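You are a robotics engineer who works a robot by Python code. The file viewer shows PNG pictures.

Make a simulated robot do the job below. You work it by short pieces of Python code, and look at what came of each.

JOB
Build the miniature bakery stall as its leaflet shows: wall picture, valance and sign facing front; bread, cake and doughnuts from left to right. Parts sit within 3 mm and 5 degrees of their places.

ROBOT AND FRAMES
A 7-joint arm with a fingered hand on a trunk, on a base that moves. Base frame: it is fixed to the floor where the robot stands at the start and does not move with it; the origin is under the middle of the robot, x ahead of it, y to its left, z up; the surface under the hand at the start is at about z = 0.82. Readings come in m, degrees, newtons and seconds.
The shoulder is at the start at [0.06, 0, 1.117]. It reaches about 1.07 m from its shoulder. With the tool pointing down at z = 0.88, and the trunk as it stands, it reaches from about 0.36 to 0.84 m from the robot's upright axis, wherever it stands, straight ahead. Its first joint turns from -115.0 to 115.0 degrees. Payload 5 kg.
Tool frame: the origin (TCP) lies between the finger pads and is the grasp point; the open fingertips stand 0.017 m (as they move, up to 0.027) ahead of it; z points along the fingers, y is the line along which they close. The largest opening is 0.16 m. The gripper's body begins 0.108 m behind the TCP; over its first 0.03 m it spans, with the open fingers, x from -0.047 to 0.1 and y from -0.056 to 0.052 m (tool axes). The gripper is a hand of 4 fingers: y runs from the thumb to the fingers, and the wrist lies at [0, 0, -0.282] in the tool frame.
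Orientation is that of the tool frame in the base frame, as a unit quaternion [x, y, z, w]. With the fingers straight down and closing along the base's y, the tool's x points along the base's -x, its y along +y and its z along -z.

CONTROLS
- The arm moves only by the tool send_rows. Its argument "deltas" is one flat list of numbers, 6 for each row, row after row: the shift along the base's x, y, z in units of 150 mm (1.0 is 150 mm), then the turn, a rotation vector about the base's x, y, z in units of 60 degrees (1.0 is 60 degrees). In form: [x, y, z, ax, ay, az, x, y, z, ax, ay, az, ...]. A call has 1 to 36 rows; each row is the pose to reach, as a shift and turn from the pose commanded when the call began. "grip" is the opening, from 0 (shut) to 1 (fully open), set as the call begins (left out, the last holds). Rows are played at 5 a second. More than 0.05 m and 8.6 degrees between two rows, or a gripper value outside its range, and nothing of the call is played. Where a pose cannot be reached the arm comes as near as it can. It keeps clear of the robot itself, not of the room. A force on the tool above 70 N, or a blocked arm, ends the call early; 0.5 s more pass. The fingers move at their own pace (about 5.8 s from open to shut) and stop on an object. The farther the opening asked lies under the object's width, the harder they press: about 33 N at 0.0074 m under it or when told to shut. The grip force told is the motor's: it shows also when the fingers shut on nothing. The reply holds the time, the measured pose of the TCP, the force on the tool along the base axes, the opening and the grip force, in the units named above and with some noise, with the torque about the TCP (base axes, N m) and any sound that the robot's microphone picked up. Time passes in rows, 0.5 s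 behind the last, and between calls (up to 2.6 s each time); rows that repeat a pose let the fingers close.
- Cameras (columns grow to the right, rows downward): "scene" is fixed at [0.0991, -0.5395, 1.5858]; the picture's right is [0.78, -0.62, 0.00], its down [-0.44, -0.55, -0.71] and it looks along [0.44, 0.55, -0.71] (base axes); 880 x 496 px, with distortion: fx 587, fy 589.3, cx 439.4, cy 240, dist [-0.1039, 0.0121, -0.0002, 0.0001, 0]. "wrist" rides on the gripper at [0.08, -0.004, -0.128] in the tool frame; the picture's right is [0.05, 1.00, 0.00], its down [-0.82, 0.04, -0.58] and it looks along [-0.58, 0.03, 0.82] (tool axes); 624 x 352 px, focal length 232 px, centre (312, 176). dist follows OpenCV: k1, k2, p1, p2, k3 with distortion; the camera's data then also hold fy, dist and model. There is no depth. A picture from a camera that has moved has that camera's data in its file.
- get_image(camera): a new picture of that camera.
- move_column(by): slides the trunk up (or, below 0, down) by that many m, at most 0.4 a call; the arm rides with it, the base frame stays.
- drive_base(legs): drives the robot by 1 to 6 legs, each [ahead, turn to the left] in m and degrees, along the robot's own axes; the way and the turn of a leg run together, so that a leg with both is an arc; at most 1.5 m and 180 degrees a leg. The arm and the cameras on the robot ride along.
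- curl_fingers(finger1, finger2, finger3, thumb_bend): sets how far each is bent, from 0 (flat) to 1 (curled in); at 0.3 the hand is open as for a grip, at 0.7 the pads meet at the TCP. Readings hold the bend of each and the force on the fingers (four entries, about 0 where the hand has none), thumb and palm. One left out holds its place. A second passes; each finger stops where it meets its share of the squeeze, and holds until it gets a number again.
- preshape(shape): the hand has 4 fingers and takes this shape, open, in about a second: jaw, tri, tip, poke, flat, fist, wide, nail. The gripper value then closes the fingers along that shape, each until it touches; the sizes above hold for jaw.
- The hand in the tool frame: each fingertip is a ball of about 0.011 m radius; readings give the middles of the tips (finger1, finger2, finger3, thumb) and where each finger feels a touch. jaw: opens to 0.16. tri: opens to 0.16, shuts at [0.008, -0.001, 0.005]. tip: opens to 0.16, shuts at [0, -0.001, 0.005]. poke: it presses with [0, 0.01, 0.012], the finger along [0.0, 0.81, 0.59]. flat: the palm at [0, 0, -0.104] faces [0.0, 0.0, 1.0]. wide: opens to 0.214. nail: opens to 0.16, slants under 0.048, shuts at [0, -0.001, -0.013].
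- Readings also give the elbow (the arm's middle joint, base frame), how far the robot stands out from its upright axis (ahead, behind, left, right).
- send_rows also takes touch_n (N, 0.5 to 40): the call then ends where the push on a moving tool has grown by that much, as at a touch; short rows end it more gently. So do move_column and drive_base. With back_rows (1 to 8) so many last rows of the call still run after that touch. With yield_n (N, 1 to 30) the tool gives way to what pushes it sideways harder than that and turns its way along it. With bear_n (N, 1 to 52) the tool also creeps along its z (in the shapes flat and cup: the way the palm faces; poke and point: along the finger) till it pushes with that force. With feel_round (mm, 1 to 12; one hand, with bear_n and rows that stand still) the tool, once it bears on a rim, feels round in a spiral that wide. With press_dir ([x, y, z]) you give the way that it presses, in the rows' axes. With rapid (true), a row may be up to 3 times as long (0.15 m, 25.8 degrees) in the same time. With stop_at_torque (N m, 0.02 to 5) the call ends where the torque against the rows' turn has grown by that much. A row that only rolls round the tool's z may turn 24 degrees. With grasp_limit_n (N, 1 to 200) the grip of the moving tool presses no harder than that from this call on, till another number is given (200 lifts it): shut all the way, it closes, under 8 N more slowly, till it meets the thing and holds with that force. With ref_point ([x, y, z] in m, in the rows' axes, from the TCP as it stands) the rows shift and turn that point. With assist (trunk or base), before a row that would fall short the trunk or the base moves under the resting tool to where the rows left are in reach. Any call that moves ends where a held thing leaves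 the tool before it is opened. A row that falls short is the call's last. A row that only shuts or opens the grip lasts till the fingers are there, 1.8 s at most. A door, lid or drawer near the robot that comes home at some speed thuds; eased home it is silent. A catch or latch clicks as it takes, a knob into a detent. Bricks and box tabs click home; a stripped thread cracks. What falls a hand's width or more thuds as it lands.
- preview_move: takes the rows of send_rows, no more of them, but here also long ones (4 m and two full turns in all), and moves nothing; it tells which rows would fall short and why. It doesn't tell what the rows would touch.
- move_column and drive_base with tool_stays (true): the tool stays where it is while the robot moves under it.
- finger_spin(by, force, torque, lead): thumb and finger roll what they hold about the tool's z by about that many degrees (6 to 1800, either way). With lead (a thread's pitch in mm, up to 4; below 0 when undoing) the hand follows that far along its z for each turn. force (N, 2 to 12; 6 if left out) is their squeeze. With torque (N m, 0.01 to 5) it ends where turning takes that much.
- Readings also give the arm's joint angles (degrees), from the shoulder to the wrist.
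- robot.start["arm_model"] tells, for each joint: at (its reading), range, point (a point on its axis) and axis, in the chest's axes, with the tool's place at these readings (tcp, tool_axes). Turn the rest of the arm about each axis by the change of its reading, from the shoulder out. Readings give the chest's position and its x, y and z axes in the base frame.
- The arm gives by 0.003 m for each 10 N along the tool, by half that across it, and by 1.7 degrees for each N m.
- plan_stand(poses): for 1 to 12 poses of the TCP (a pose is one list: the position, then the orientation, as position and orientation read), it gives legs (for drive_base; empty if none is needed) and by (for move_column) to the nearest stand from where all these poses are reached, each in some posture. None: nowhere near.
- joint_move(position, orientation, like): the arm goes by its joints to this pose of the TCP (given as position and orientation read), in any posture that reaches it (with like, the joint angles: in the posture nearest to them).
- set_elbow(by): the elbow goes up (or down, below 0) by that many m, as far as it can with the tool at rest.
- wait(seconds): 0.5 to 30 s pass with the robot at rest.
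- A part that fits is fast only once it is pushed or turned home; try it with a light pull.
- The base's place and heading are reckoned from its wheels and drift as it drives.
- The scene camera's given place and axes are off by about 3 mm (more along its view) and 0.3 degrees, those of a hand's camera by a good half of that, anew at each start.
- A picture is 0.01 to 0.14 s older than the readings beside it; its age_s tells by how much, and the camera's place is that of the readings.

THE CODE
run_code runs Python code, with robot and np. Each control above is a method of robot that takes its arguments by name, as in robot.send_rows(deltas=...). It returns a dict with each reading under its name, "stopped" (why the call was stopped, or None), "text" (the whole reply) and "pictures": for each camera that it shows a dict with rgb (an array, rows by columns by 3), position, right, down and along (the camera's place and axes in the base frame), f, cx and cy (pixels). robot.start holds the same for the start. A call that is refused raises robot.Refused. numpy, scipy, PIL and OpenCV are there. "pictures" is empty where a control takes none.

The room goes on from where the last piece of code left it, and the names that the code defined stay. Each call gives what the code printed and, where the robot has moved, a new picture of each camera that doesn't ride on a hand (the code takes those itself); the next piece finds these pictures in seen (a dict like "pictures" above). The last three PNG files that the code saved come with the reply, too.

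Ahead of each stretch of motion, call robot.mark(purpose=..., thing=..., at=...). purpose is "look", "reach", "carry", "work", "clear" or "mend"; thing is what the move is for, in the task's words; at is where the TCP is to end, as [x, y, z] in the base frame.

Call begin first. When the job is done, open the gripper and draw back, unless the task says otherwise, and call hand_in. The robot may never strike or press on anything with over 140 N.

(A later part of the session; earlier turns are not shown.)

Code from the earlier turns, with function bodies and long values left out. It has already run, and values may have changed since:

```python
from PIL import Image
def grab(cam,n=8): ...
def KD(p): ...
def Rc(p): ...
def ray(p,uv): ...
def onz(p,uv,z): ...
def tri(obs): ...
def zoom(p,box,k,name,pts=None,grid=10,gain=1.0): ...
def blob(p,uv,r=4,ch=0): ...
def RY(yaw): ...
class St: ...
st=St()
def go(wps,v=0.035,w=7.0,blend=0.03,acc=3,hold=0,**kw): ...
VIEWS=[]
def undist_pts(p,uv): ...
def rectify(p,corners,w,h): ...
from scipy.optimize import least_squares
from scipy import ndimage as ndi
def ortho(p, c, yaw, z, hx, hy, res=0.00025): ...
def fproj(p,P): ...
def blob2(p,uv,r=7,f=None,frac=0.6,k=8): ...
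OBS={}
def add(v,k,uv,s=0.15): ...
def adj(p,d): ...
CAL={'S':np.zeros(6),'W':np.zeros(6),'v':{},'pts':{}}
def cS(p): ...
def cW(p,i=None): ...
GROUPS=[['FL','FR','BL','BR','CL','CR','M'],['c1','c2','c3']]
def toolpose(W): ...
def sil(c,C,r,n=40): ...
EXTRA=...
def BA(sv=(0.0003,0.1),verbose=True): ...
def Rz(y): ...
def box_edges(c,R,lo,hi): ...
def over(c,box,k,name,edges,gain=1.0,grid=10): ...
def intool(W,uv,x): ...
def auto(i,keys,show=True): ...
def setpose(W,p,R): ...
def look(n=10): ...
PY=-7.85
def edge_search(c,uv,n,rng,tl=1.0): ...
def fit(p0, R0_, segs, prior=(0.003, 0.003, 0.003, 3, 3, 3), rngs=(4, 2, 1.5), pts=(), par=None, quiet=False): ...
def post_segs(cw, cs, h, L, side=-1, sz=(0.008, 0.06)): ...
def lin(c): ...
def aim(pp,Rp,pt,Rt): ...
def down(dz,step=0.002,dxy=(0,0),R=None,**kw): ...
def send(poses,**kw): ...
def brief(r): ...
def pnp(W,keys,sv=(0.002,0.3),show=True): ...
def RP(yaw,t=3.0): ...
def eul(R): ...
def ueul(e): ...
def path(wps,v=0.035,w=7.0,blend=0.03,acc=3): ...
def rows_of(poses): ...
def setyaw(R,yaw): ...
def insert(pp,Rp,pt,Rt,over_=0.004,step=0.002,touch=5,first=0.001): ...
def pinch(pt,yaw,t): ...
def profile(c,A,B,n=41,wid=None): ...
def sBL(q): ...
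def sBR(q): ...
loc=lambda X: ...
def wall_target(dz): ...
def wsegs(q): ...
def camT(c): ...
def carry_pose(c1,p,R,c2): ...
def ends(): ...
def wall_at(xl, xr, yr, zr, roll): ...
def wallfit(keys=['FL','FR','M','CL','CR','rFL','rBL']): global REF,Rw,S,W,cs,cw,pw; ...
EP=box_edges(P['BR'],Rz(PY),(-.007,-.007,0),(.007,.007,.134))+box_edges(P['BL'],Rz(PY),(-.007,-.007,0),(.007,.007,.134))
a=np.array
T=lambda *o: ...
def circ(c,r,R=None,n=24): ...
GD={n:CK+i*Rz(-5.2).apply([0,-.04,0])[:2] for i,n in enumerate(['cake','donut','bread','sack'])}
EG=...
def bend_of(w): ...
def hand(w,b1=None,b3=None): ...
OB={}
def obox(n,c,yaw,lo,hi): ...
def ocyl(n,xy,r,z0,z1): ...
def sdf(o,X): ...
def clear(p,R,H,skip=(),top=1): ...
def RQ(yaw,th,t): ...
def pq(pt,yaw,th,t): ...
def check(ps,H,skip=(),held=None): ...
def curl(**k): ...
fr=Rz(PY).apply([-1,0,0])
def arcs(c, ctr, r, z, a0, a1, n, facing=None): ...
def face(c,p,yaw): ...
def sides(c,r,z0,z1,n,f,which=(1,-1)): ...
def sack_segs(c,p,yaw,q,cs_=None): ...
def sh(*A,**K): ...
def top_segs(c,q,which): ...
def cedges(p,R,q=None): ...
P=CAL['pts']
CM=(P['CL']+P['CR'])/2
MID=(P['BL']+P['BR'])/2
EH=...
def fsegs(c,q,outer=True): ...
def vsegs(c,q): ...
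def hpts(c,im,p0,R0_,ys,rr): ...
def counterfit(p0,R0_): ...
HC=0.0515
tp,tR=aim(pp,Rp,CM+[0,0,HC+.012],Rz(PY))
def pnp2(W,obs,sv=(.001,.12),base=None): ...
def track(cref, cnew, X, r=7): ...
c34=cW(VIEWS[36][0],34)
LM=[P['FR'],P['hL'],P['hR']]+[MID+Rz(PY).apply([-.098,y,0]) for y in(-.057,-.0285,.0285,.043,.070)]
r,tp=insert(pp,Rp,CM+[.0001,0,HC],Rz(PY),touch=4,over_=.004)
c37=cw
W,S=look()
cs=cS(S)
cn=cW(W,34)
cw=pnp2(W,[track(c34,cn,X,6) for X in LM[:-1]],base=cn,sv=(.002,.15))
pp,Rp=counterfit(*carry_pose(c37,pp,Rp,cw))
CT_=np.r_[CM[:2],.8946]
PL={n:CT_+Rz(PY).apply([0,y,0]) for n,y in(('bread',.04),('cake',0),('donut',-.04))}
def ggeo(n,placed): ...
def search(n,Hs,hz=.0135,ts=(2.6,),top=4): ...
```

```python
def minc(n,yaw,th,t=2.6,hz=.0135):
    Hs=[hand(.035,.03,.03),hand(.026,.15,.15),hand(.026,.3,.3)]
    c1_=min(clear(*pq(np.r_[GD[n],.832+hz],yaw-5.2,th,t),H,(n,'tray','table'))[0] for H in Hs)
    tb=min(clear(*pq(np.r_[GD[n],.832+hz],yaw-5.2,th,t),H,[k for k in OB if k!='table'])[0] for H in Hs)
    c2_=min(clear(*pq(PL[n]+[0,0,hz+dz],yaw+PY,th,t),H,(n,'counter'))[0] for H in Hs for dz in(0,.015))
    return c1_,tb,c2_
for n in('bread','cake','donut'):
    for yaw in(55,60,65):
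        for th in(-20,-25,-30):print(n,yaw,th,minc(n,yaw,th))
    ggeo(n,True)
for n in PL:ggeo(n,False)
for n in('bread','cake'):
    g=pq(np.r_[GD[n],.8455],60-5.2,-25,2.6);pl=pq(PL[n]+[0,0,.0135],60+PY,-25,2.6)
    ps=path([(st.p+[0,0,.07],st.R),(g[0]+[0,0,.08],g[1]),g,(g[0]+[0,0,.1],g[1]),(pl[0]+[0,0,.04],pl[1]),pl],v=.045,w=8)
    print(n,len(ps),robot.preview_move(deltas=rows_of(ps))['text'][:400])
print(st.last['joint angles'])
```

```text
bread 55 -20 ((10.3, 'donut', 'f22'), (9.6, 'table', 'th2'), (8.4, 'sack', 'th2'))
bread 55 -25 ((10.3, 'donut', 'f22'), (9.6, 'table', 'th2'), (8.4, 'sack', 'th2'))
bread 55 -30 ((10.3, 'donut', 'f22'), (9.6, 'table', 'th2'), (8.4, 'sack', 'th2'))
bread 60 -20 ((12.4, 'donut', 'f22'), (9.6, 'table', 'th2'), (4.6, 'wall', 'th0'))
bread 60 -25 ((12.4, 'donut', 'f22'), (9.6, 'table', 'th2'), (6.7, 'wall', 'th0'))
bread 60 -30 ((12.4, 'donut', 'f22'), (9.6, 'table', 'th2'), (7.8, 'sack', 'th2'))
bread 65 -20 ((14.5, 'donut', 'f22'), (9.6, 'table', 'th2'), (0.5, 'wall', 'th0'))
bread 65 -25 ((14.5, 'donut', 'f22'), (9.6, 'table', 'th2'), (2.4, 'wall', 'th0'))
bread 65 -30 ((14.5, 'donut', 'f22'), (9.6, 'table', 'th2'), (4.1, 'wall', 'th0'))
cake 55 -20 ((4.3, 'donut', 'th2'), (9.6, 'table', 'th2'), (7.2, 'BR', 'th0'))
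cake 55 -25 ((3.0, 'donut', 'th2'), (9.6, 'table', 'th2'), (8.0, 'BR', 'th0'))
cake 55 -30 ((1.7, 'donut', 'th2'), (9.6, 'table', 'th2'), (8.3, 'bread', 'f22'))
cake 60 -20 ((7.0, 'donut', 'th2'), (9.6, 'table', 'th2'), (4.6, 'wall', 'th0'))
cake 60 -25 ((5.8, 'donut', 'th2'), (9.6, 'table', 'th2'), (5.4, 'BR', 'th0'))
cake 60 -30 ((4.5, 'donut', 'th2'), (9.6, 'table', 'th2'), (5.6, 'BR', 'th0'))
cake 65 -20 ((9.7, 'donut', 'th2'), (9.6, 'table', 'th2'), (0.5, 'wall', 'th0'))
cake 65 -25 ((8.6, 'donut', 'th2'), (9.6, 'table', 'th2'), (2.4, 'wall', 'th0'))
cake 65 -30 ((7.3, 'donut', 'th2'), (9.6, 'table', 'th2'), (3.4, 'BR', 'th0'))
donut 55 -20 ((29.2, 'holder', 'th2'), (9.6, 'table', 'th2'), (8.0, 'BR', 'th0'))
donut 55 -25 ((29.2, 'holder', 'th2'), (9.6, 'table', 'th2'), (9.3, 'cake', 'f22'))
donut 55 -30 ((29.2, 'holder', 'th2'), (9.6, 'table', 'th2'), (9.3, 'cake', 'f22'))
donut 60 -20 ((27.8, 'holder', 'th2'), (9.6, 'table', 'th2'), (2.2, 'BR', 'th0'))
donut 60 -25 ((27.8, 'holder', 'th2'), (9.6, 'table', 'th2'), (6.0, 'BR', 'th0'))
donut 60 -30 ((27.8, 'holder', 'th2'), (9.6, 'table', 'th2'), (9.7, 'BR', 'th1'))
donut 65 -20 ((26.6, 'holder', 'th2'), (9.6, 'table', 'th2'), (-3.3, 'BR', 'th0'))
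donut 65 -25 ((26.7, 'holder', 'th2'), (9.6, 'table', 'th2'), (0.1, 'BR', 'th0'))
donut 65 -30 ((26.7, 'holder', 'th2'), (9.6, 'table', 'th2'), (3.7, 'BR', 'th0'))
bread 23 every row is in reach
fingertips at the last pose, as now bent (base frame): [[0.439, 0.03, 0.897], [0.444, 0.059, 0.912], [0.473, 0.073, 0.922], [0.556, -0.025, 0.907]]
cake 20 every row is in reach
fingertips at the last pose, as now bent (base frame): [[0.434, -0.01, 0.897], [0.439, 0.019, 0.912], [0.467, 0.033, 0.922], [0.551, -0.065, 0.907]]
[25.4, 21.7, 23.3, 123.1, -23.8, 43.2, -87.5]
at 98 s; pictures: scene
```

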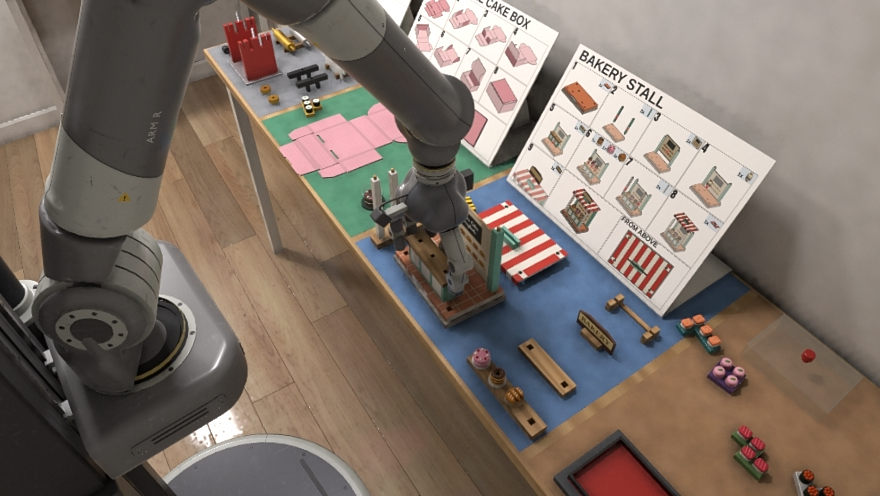

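```python
mp=a([.475,-.12,.965])
ps=[(st.p,st.R)]*2+path([(st.p+[0,0,.055],st.R,.025),(mp,RQ(12,-10,2))],v=.032,w=8,acc=2)
c_,ok=check(ps,hand(.15));assert ok and c_>3
robot.mark(purpose='clear',thing='counter',at=list(mp))
r=send(ps,grip=0.94)
print(clear(st.p,st.R,hand(.16,.03,.03)))
assert clear(st.p,st.R,hand(.16,.03,.03))[0][0]>8
robot.mark(purpose='reach',thing='bread',at=[*GD['bread'],.85])
r=robot.preshape(shape='tip');st.last=r;brief(r)
hp,hR=pq(np.r_[GD['bread'],.885],55-5.2,-25,2.6)
ps=path([(hp+[0,0,.04],hR,.03),(hp,hR)],v=.032,w=8)
c_,ok=check(ps,hand(.1,.03,.03));assert ok and c_>6
r=send(ps,grip=0.225);print(r['joint angles'],r['elbow'],r['fingertips'])
W,S=look();cw=cW(W);cs=cS(S)
EC=cedges(CT_,Rz(PY))
over(cw,(0,0,624,352),2,'a.png',EG+EC+EP,gain=1.3,grid=50);over(cw,(250,50,400,170),8,'b.png',EG,gain=1.6);over(cs,(390,200,500,325),7,'c.png',EC)
```

```text
rows 9 least clearance (5.9, 'counter', 'f22', 0) reach True
t 101.9 stop None cmd [ 0.475 -0.12   0.965] pos [0.4737, -0.1193, 0.9659] zyx [12.6 -9.2  4.1] F [0.7, 0.6, -0.5] T [0.0, -0.04, 0.01] w 0.1504 [0.0, 0.1, 0.0, 0.0, 0.1, 0.1]
[(60.6, 'counter', 'f22')]
t 102.8 stop None cmd [ 0.475 -0.12   0.965] pos [0.4735, -0.1193, 0.9659] zyx [12.4 -9.3  3.9] F [0.4, 0.5, 0.0] T [0.01, -0.01, 0.01] w 0.1594 [0.0, 0.0, 0.1, 0.0, 0.1, 0.0]
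rows 10 least clearance (39.8, 'donut', 'f22', 9) reach True
t 105.9 stop None cmd [ 0.4476 -0.2796  0.8895] pos [0.4482, -0.2794, 0.888] zyx [ 53.  -13.5  21.2] F [0.0, -0.7, 0.0] T [0.01, -0.01, 0.03] w 0.0367 [0.0, 0.1, 0.0, 0.1, 0.0, 0.0]
[102.6, 59.6, 72.2, 112.7, -56.4, 61.7, -171.5] [0.0194, -0.3404, 1.3027] [[0.0295, 0.125, -0.0147], [0.0001, 0.0282, 0.0066], [-0.0305, 0.125, -0.015], [0.0, -0.0312, 0.0039]]
view 39 rep-cmd [ 2.1 -0.2 -0.4]
at 106 s; pictures: scene, a.png, b.png, c.png
```

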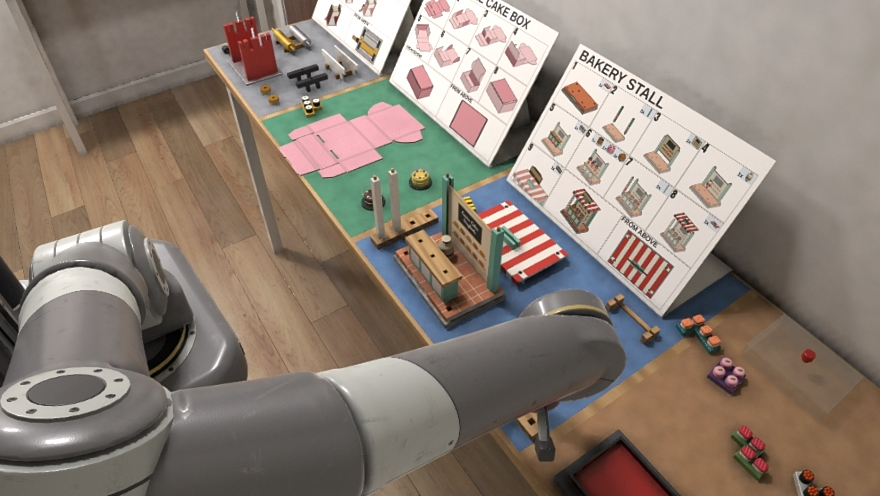

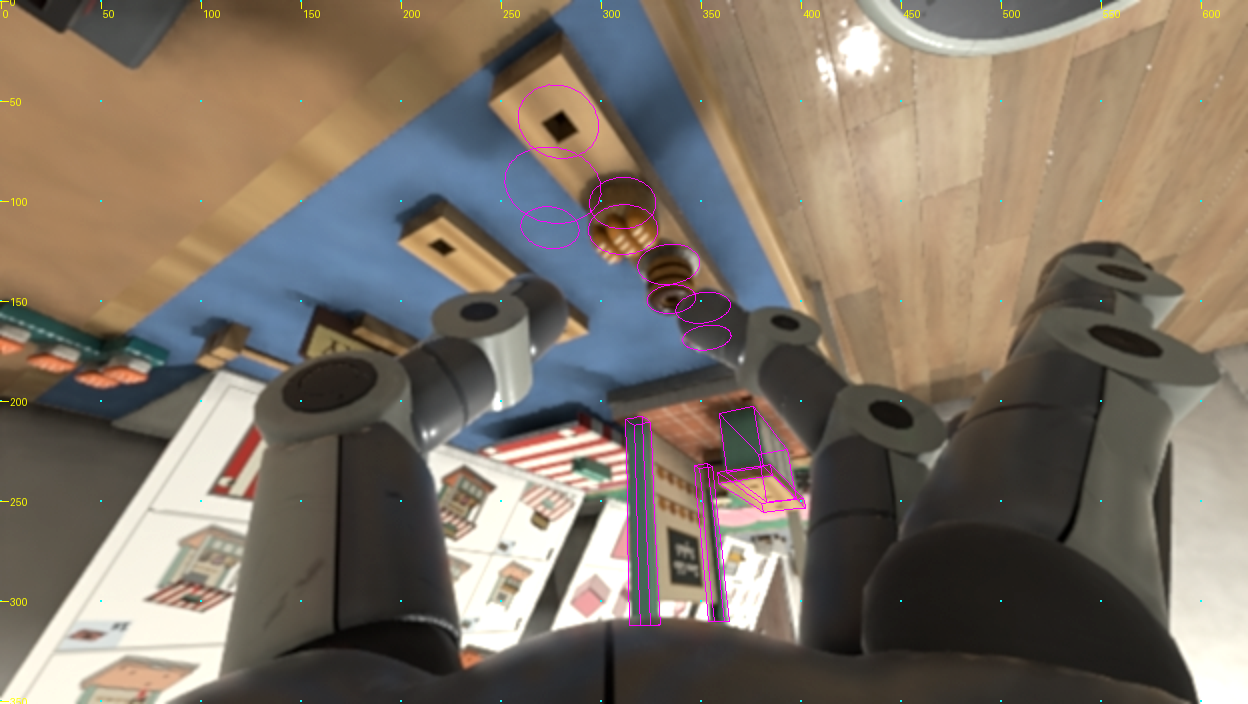

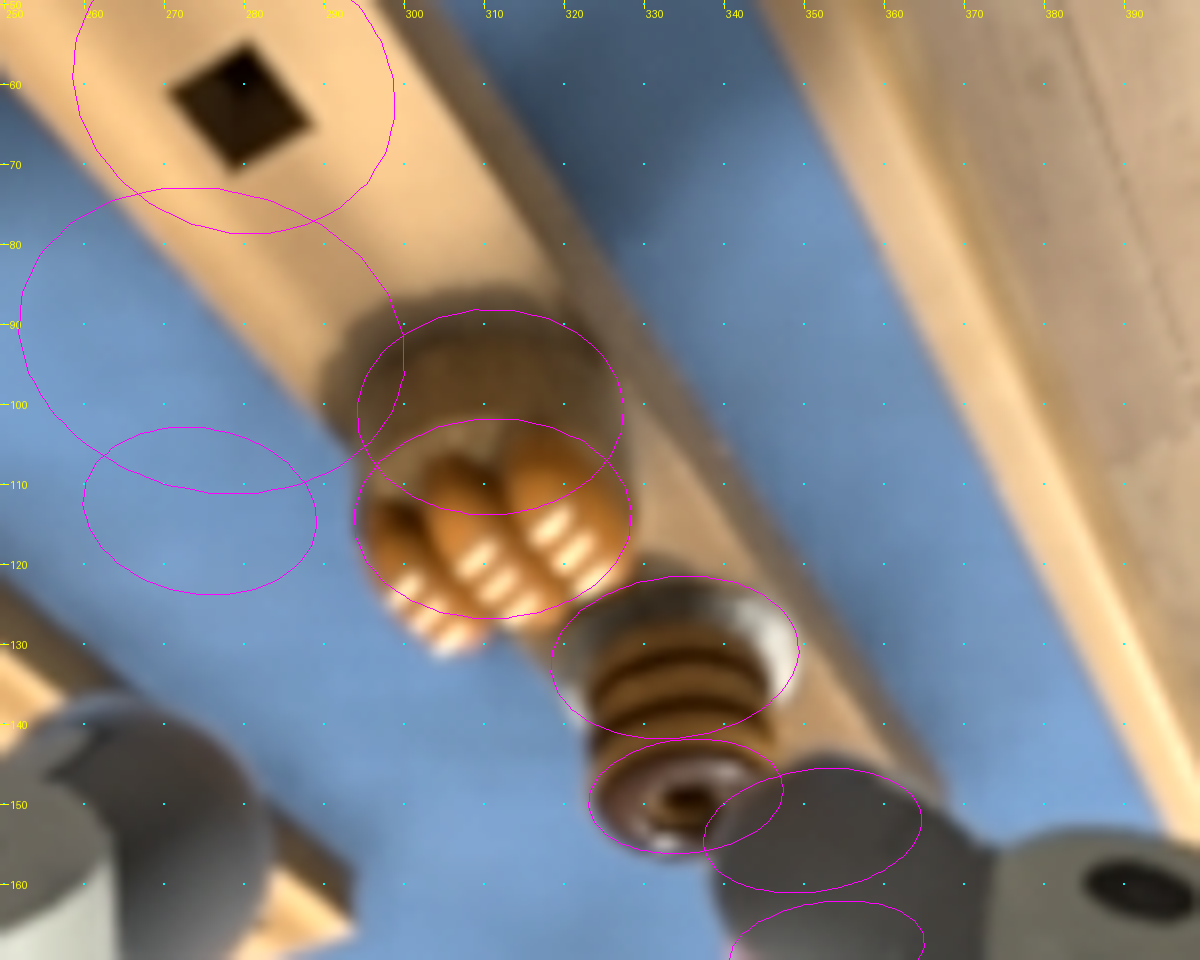

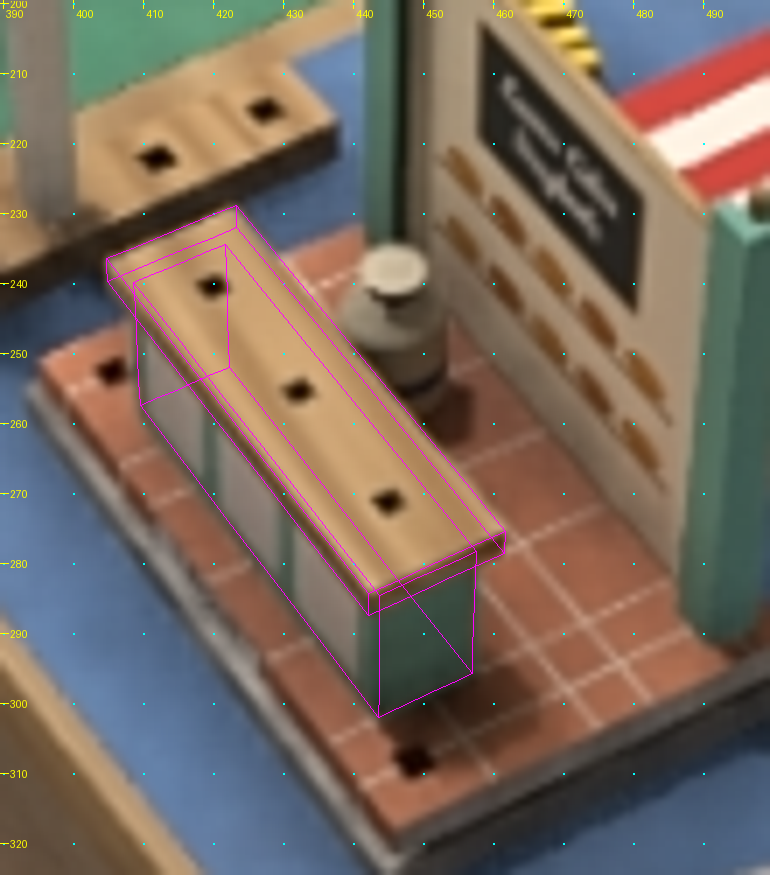

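```python
S34=VIEWS[34][1]
u=fproj(cS(S34),np.r_[GD['sack'],.832])[0];u=blob2(S34,u,5);u=blob2(S34,u,5);add('S','t4',u)
u=blob2(W,(279.5,63),13);add(39,'t4',blob2(W,u,13));auto(39,['hR'])
BA(sv=(0.0007,0.15),verbose=['t4','hR']);P=CAL['pts'];CM=(P['CL']+P['CR'])/2;MID=(P['BL']+P['BR'])/2
cs=cS(S);SC=S
for n,k,u in(('bread','d1',(419.8,240.4)),('cake','d2',(432.2,255.3)),('donut','d3',(445,271))):
    b=blob2(S,u,4.5);X=onz(cs,blob2(S,b,4.5),.8946)[0];print(n,X,loc(X));P[k]=X;PL[n]=X
cw=cW(W,39)
print('hole corners',[np.round(Rz(-5.2).inv().apply(x-P['t4'])*1e3,1) for x in onz(cw,[(280.5,54.3),(289.3,65.4),(278.7,71.5),(270,61)],P['t4'][2])])
ZT=P['t4'][2]
gp,gR=pq(np.r_[GD['bread'],ZT+.0125],55-5.2,-25,2.6)
ps=path([(gp,gR)],v=.018,acc=2);c_,ok=check(ps,hand(.036,.03,.03),skip=('tray','bread'));assert ok and c_>4
r=send(ps)
W,S=look();cw=cW(W)
over(cw,(250,70,400,200),7,'b.png',EG,gain=1.8)
```

```text
39 hR [220.4 123.2] [ 0.27 -0.38]
cost 48.54554124264443 n 235
S [ 2.9   0.29 -5.11] [ 0.05 -0.09 -0.11] +- [1.57 1.43 1.01] [0.08 0.09 0.08]
W [-0.31 -0.47 -0.3 ] [ 0.03 -0.13  0.14] +- [0.3  0.33 0.45] [0.08 0.07 0.08]
0 [ 0.15 -0.12  0.06] [-0.01  0.02 -0.02]
1 [ 0.32 -0.71 -0.39] [ 0.08 -0.01  0.17]
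2 [-0.02 -0.23 -0.15] [ 0.04  0.07 -0.11]
3 [ 0.47 -0.02  0.1 ] [-0.06  0.06 -0.  ]
4 [0.31 0.42 0.13] [-0.04 -0.02 -0.04]
5 [-0.56  0.34 -0.04] [ 0.04  0.11 -0.06]
6 [-1.22  0.37  0.3 ] [-0.02  0.03  0.23]
11 [-0.19 -0.04  0.81] [ 0.11 -0.   -0.08]
12 [ 0.2  -0.08 -0.02] [-0.   -0.16 -0.03]
16 [-0.19 -0.55  0.38] [-0.15 -0.05  0.21]
30 [ 0.76 -0.24  0.08] [-0.02 -0.09  0.02]
32 [-0.3   0.12 -0.45] [-0.05 -0.13 -0.07]
34 [ 0.19  0.19 -1.63] [ 0.04  0.03 -0.02]
39 [-0.26  0.13  0.19] [0.02 0.   0.02]
hR [ 0.5263 -0.3052  0.8313] [0.6 0.4 0.7] max px 0.02
t4 [ 0.4454 -0.3173  0.8331] [1.2 1.  2.4] max px 0.05
bread [0.504  0.0134 0.8946] [-72.51  39.72  52.16]
cake [ 0.4988 -0.0262  0.8946] [-72.23  -0.25  52.16]
donut [ 0.4936 -0.0659  0.8946] [-71.97 -40.3   52.16]
hole corners [array([-4.2, -4.4,  0. ]), array([-4.4,  4.7,  0. ]), array([4.3, 4.7, 0. ]), array([ 4.3, -4.3,  0. ])]
rows 5 least clearance (9.7, 'table', 'th2', 4) reach True
t 107.1 stop None cmd [ 0.4476 -0.2796  0.8502] pos [0.4477, -0.2785, 0.8512] zyx [ 53.  -13.7  21.2] F [0.5, 0.2, 0.3] T [0.0, 0.0, -0.01] w 0.0367 [0.0, 0.1, 0.0, 0.0, 0.1, 0.0]
view 40 rep-cmd [ 1.9 -1.   0.7]
at 107 s; pictures: scene, b.png
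```

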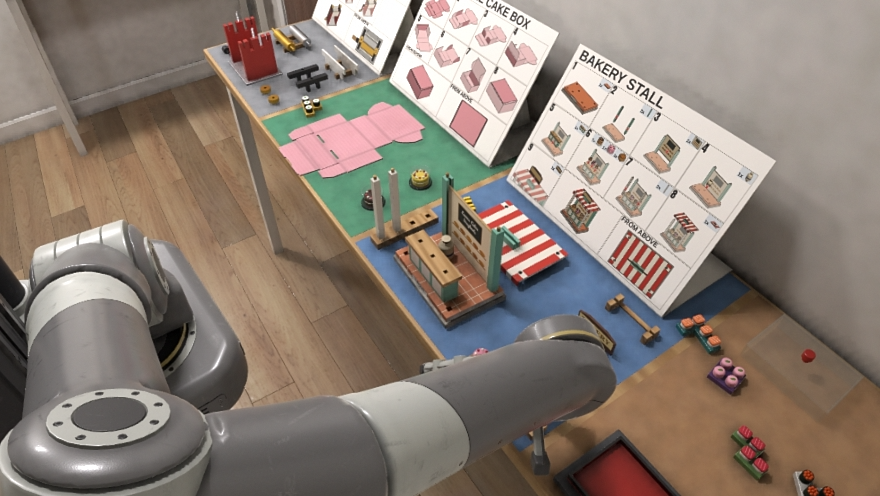

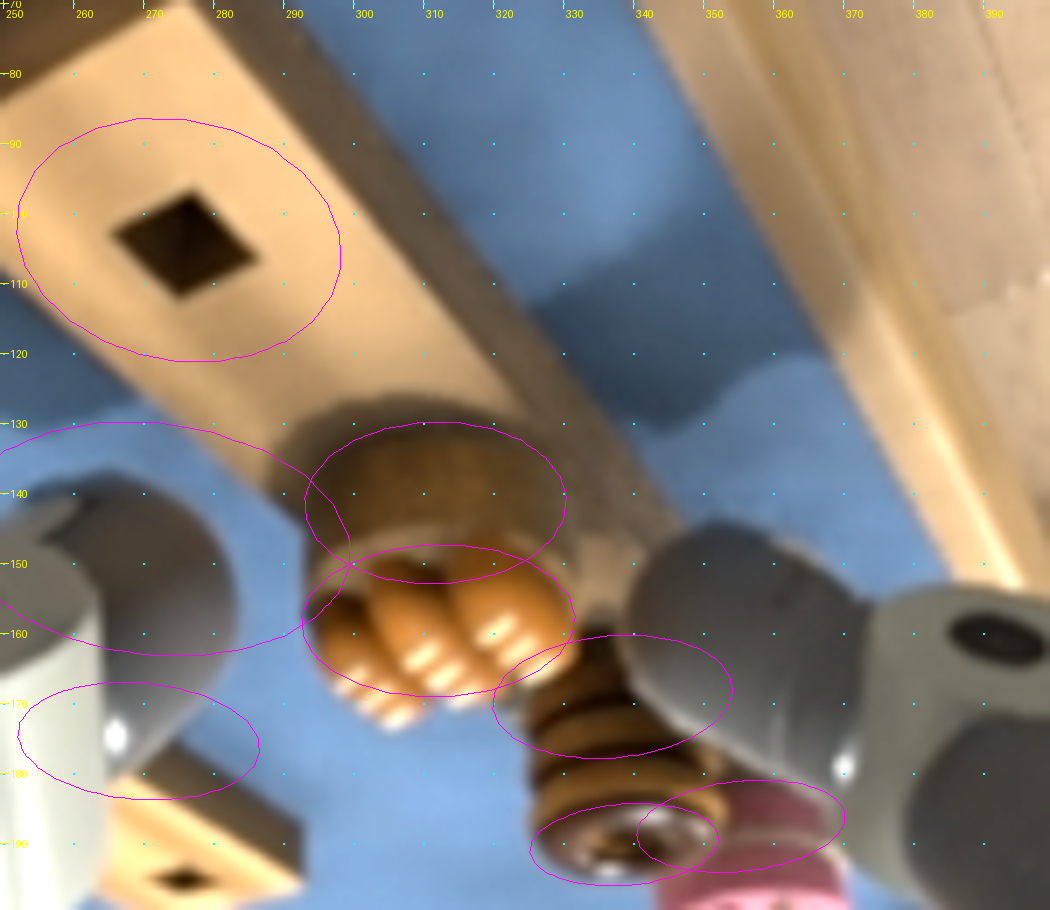

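```python
PRE=W
def carry_good(n,name,yaw,th,hz,w,lift=.013):
    global W,S,cw,cs,WG
    hp,hR=pq(PL[n]+[0,0,hz+lift],yaw+PY,th,2.6)
    wps=[(st.p+[0,0,.07],st.R,.035),((.452,-.17,.955),hR,.05),(hp+fr*.012+[0,-.01,.035],hR,.025),(hp+[0,0,.012],hR,.006),(hp,hR)]
    if n=='cake':wps=[(st.p+[0,0,.10],st.R,.035)]+wps[2:]
    ps=path(wps,v=.028);OB.pop(n,None)
    c_,ok=check(ps,hand(w,.1,.1),skip=('tray',));c_2,ok=check(ps,hand(w,.3,.3),skip=('tray',));assert ok and min(c_,c_2)>4
    r=send([(st.p,st.R)],grip=0.0,grasp_limit_n=15);print(r['fingertips'])
    WG,_=look()
    assert r['finger forces'][1]>5 and abs(r['gripper_width']-w)<.005
    robot.mark(purpose='carry',thing=name,at=list(hp-[0,0,lift]))
    r=send(ps+[ps[-1]]);print(r['fingertips'])
    W,S=look();cw=cW(W);cs=cS(S)
    E=[]
    for z,r_ in [(0,.013),(.010,.013)]:E+=circ(PL[n]+[0,0,lift+z],r_)
    for k in('d1','d2','d3','FR'):E+=box_edges(P[k],Rz(PY),(-.0032,-.0032,0),(.0032,.0032,0))
    over(cw,(0,0,624,352),2,'a.png',E+EP,gain=1.3,grid=50)
    Image.fromarray(np.hstack([zoom(PRE,(275,100,350,190),7,None,gain=1.6),zoom(WG,(275,100,350,190),7,None,gain=1.6),over(cw,(275,100,350,190),7,None,E,gain=1.6)])).save('b.png')
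    over(cs,(395,200,475,290),8,'c.png',E,gain=1.3)
carry_good('bread','bread',55,-25,.0125,.024)
```

```text
rows 17 least clearance (10.3, 'donut', 'f22', 0) reach True
rows 17 least clearance (10.3, 'donut', 'f22', 0) reach True
t 108.6 stop None cmd [ 0.4476 -0.2796  0.8502] pos [0.4474, -0.2785, 0.8513] zyx [ 53.1 -13.4  21.1] F [-0.5, -0.2, 0.5] T [-0.01, 0.02, 0.0] w 0.0237 [0.0, 12.5, 0.0, 0.0, 12.1, 0.0]
   > mean force: [-0.18, 0.01, 0.23]
   > touch: [-, [-0.0006, 0.0115, 0.0044], -, [0.0013, -0.0132, 0.0031]]
[[0.03, 0.1109, -0.0038], [-0.0011, 0.0203, 0.006], [-0.0296, 0.1111, -0.0044], [-0.0002, -0.0234, 0.0034]]
view 41 rep-cmd [ 1.5 -0.9  1. ]
t 112.5 stop None cmd [0.5027 0.0117 0.9246] pos [0.5025, 0.0127, 0.926] zyx [ 50.6 -14.6  20.4] F [-0.3, 0.2, 0.0] T [-0.01, -0.02, 0.03] w 0.0236 [0.1, 12.4, 0.0, 0.1, 12.3, 0.0]
   > touch: [-, [0.0007, 0.0118, 0.0049], -, [0.0012, -0.0127, 0.0046]]
[[0.0302, 0.0962, 0.0051], [-0.0011, 0.0203, 0.006], [-0.0307, 0.0954, 0.0054], [-0.0002, -0.0234, 0.0034]]
view 42 rep-cmd [0.2 0.2 1.3]
at 113 s; pictures: scene, a.png, b.png, c.png
```

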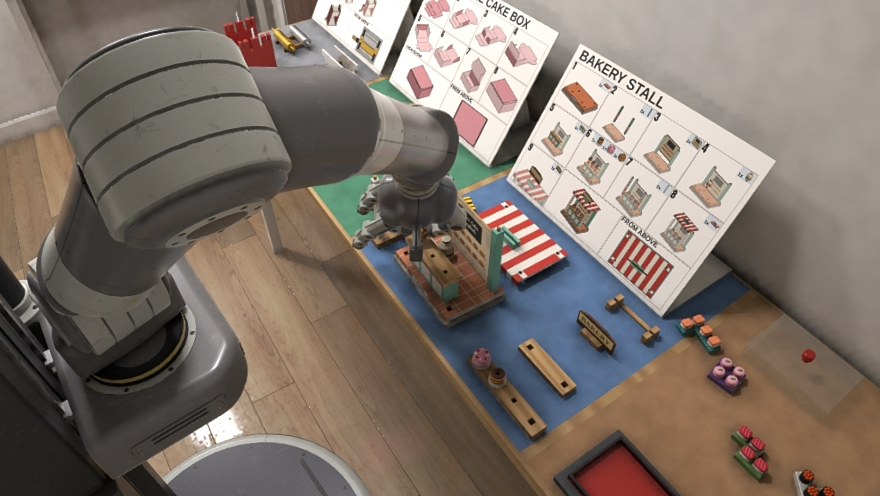

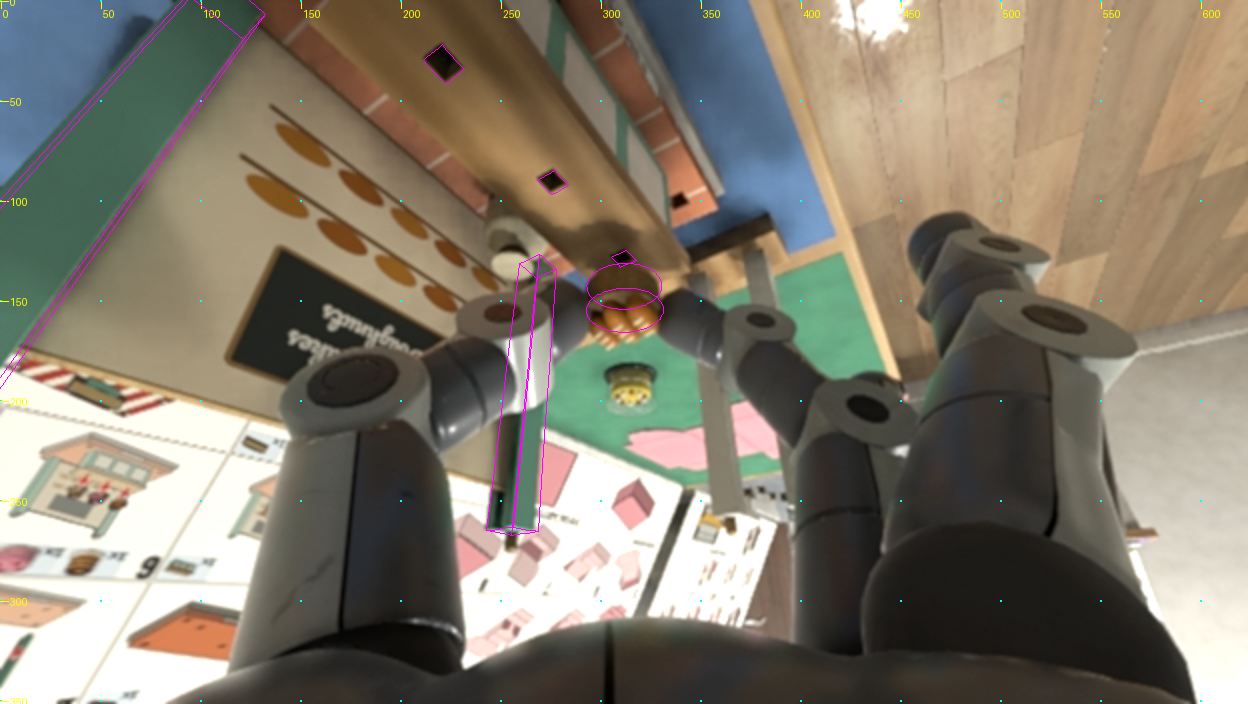

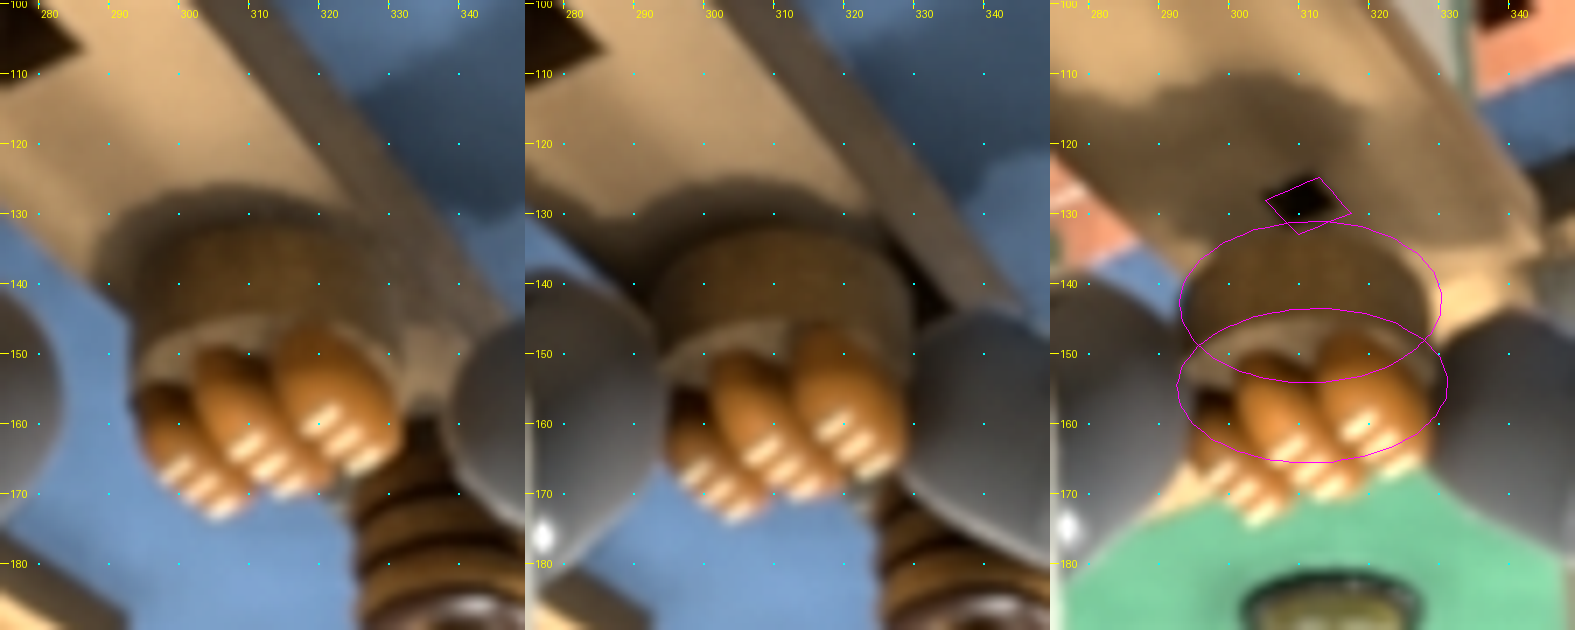

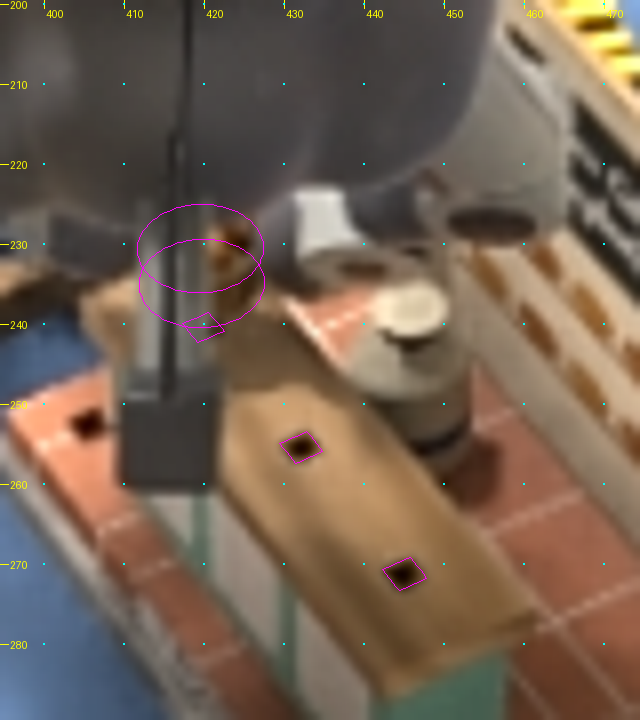

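```python
def bright(W,uv,r=2.5): return blob2(W,blob2(W,uv,r,f=lambda A:-A[...,2],frac=.4),r,f=lambda A:-A[...,2],frac=.4)
V=lambda i:VIEWS[i][0]
u=blob2(V(40),(276,104.5),14);add(40,'t4',blob2(V(40),u,14));auto(40,['hR'])
u32=fproj(cW(V(32),32),np.r_[GD['bread'],.853])[0];print(u32)
add(39,'bm',bright(V(39),(311.8,122.8)),.3);add(40,'bm',bright(V(40),(312.8,166.3)),.3);add(32,'bm',bright(V(32),u32,4),.4);print(OBS[(32,'bm')])
add(39,'dm',(335.3,150.3),.5);add(40,'dm',(338.7,190.3),.5);add('S','dm',(497.6,372.3),.3);add(1,'dm',(258.3,32.7),.4)
for k,u in(('d1',(419.8,240.4)),('d2',(432.2,255.3)),('d3',(445,271))):add('S',k,blob2(SC,blob2(SC,u,4.5),4.5),.12)
for k,u,rr in(('d2',(275.5,90),10),('d3',(221,30.5),14),('FL',(339,100),6.5)):add(42,k,blob2(W,blob2(W,u,rr),rr),.15 if k!='FL' else .3)
add(42,'d1',(311.2,128.4),.4)
GROUPS.append(['d1','d2','d3'])
EXTRA.append(lambda X,idx:np.array([(np.linalg.norm(X[idx[a_]]-X[idx[b_]])-.04)/.0001 for a_,b_ in(('d1','d2'),('d2','d3'))]+[(X[idx['d2']][2]-X[idx['CL']][2]-.052)/.0004]))
BA(sv=(0.0007,0.15),verbose=['t4','bm','dm','d1','d2','d3','FL']);P=CAL['pts'];MID=(P['BL']+P['BR'])/2
for n,k in(('bread','d1'),('cake','d2'),('donut','d3')):PL[n]=P[k];print(loc(P[k]))
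print(GD)
cw=cW(W,42);c40=cW(V(40),40)
m,_=carry_pose(c40,P['bm'],Rz(-5.2),cw);ub=bright(W,(311.9,166.9));print('pred',fproj(cw,m),'seen',ub)
m2=cw['position']+ray(cw,ub)[0]*np.linalg.norm(m-cw['position']);print(m,m2,'hole',P['d1'],'off mm',(m2-P['d1'])*1e3, 'mark height',P['bm'][2]-P['t4'][2])
zoom(V(32),(200,0,460,60),5,'a.png',pts=[OBS[(32,'bm')][0]])
```

```text
40 hR [210.9 159.1] [-0.38 -2.52]
[283.11     9.8553]
(array([284.4933,  10.6272]), 0.4)
cost 60.00313961874902 n 258
S [ 2.07  0.83 -5.32] [ 0.03 -0.14 -0.1 ] +- [1.5  1.37 0.96] [0.08 0.09 0.08]
W [-0.42 -0.41 -0.08] [ 0.01 -0.16  0.12] +- [0.29 0.33 0.43] [0.08 0.07 0.07]
0 [ 0.13 -0.22  0.1 ] [-0.02  0.06 -0.02]
1 [ 0.28 -0.92 -0.31] [0.1  0.02 0.17]
2 [-0.05 -0.34 -0.11] [ 0.06  0.09 -0.12]
3 [0.48 0.   0.11] [-0.05  0.08 -0.01]
4 [0.34 0.4  0.14] [-0.03 -0.   -0.04]
5 [-0.57  0.29  0.05] [ 0.05  0.13 -0.07]
6 [-1.27  0.35  0.35] [-0.02  0.04  0.22]
11 [-0.19 -0.04  0.84] [ 0.12  0.01 -0.09]
12 [ 0.3  -0.25 -0.01] [-0.01 -0.13 -0.02]
16 [-0.2  -0.6   0.43] [-0.14 -0.04  0.19]
30 [ 0.74 -0.45  0.14] [-0.03 -0.07  0.  ]
32 [-0.26 -0.07 -0.35] [-0.07 -0.09 -0.08]
34 [ 0.09  0.12 -1.49] [ 0.03  0.02 -0.02]
39 [-0.12  0.03 -0.07] [-0.03  0.05 -0.07]
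40 [-0.18  0.79  0.28] [ 0.12 -0.07  0.14]
42 [ 0.    0.62 -0.26] [-0.09 -0.24  0.03]
FL [0.4973 0.0468 0.8421] [0.4 0.3 0.5] max px 0.99
bm [ 0.4491 -0.2772  0.8528] [0.4 0.4 0.6] max px 0.1
d1 [0.504  0.0135 0.8941] [0.4 0.4 0.6] max px 0.65
d2 [ 0.4988 -0.0262  0.894 ] [0.4 0.4 0.6] max px 0.08
d3 [ 0.4936 -0.0658  0.8941] [0.4 0.4 0.6] max px 0.05
dm [ 0.4524 -0.2382  0.8541] [0.5 0.5 0.7] max px 0.34
t4 [ 0.4449 -0.3176  0.8334] [0.7 0.6 1.1] max px 0.09
[-72.64  39.87  52.03]
[-72.36  -0.16  51.98]
[-72.1  -40.15  52.  ]
{'cake': array([ 0.4561, -0.1982]), 'donut': array([ 0.4524, -0.238 ]), 'bread': array([ 0.4488, -0.2779]), 'sack': array([ 0.4452, -0.3177])}
pred [[312.6828 166.5179]] seen [311.5076 166.7557]
[0.5032 0.0139 0.9269] [0.5039 0.0134 0.927 ] hole [0.504  0.0135 0.8941] off mm [-0.0643 -0.0744 32.9371] mark height 0.01934989497120243
at 113 s; pictures: a.png
```

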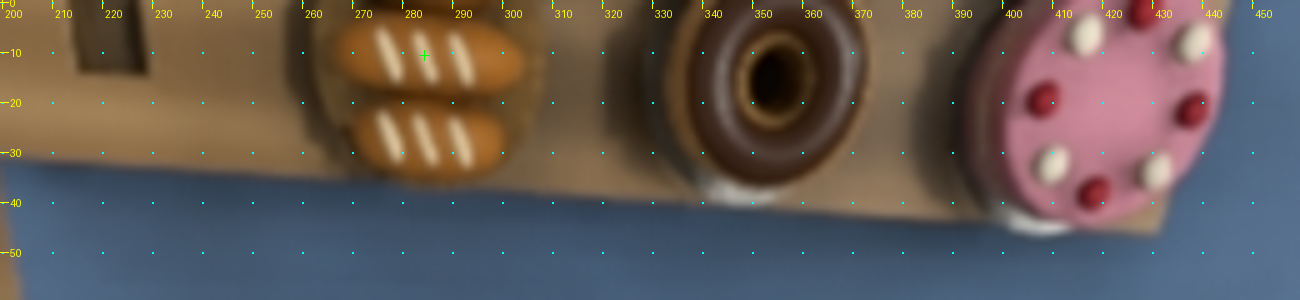

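```python
r,tp=insert(m2-[0,0,.01935],Rz(PY),P['d1'],Rz(PY),touch=3,over_=.003)
W,S=look();cs=cS(S)
def cpnp(W,keys=('d2','d3')):
    c=cW(W,42);ob=[]
    for k in keys:
        uv=fproj(c,P[k])[0];rr=.008*232/np.dot(P[k]-c['position'],c['along'])
        if uv[1]>rr*.7:ob.append((P[k],blob2(W,blob2(W,uv,rr),rr),.15))
    return pnp2(W,ob,base=c)
cw=cpnp(W)
E=[]
for z,r_ in [(0,.013),(.010,.013),(.01935,.001)]:E+=circ(P['d1']+[0,0,z],r_)
over(cw,(260,90,365,200),7,'b.png',E,gain=1.6)
```

```text
seat expected at [0.5028 0.0118 0.911 ] [ 47.15 -25.     2.6 ]
t 114.8 stop stopped in row 9: the force on the tool changed by as much as was aske cmd [0.5028 0.0118 0.9129] pos [0.5031, 0.0119, 0.9127] zyx [ 50.5 -14.6  20.3] F [0.5, 0.2, 2.1] T [0.03, 0.04, -0.03] w 0.0236 [0.0, 14.9, 0.0, 0.0, 13.0, 0.1]
   > touch: [-, [0.001, 0.0129, 0.007], -, [0.001, -0.0131, 0.004]]
above seat by mm 1.8
view 43 rep-cmd [0.5 0.1 0.5]
pnp [-0.28 -0.42  0.5 ] [-0.02 -0.    0.02] res [0.04 0.03]
at 115 s; pictures: scene, b.png
```

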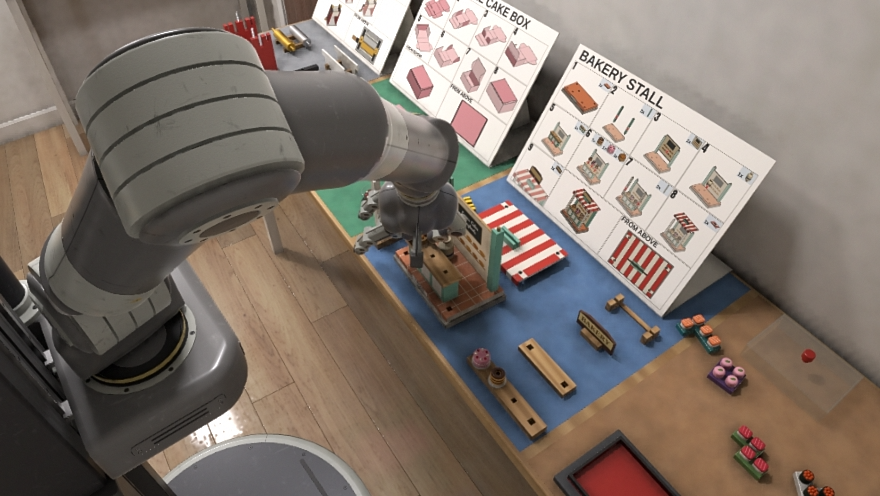

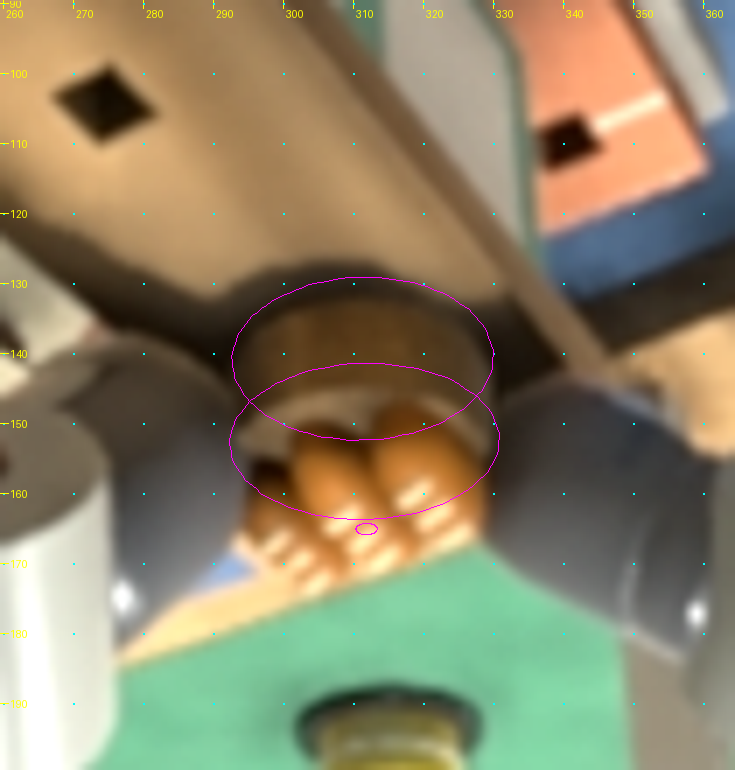

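```python
ZT=.8334;ZC=P['d2'][2]
def ggeo(n,placed):
    z0=ZC if placed else ZT;ocyl(n,PL[n] if placed else GD[n],{'bread':.0130,'cake':.0125,'donut':.011}[n],z0,z0+.021)
ggeo('bread',True);ggeo('cake',False);ggeo('donut',False)
def next_good(prev,pname,n,name,yaw,th,hz,w):
    global W,S,cw,cs,PRE
    gp,gR=pq(np.r_[GD[n],ZT+hz],yaw-5.2,th,2.6)
    wps=[(st.p+[0,0,.03],st.R,.015),(st.p+fr*.025+[0,-.03,.045],st.R,.02),(np.r_[gp[0],max(gp[1],-.19),.945],gR,.03),(gp+[0,0,.05],gR,.02),(gp,gR)]
    ps=[(st.p,st.R)]*2+path(wps,v=.028)
    c_,ok=check(ps,hand(w,.03,.03),skip=('tray','counter',n,prev));assert ok and c_>4
    robot.mark(purpose='clear',thing=pname,at=list(st.p+[0,0,.04]))
    r=send(ps[:2],grip=w/.16);assert max(r['finger forces'])<2.5
    Wr,_=look()
    robot.mark(purpose='reach',thing=name,at=list(gp))
    r=send(ps[2:])
    W,S=look();cw=cW(W);cs=cS(S);PRE=W
    E=[]
    for z,r_ in [(0,.013),(.010,.013),(.01935,.001)]:E+=circ(PL[prev]+[0,0,z],r_)
    over(cpnp(Wr,('d3',) if prev=='cake' else ('d2','d3')),(260,90,365,200),6,'a.png',E,gain=1.6)
    over(cw,(200,20,400,200),6,'b.png',EG,gain=1.6);over(cs,(395,215,465,295),9,'c.png',E,gain=1.1)
next_good('bread','bread','cake','cake',59,-22,.014,.036)
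```

```text
rows 17 least clearance (8.7, 'sack', 'th2', 0) reach True
t 116.3 stop None cmd [0.5028 0.0118 0.9129] pos [0.503, 0.0119, 0.9124] zyx [ 50.6 -14.6  20.4] F [0.1, 0.1, -0.7] T [0.01, 0.01, 0.01] w 0.0353 [0.0, 0.0, 0.0, 0.0, 0.0, 0.0]
   > mean force: [-0.05, -0.05, 0.64]
view 44 rep-cmd [0.5 0.2 0.3]
t 119.8 stop None cmd [ 0.4551 -0.1998  0.852 ] pos [0.4545, -0.1989, 0.8519] zyx [ 56.  -10.6  19.5] F [0.6, 0.2, 0.6] T [-0.01, 0.03, -0.02] w 0.0353 [0.1, 0.2, 0.0, 0.0, 0.0, 0.1]
view 45 rep-cmd [-1.2 -0.5  0.5]
pnp [-0.13 -0.58  0.15] [-0.02 -0.    0.01] res [0.03 0.01]
at 120 s; pictures: scene, a.png, b.png, c.png
```

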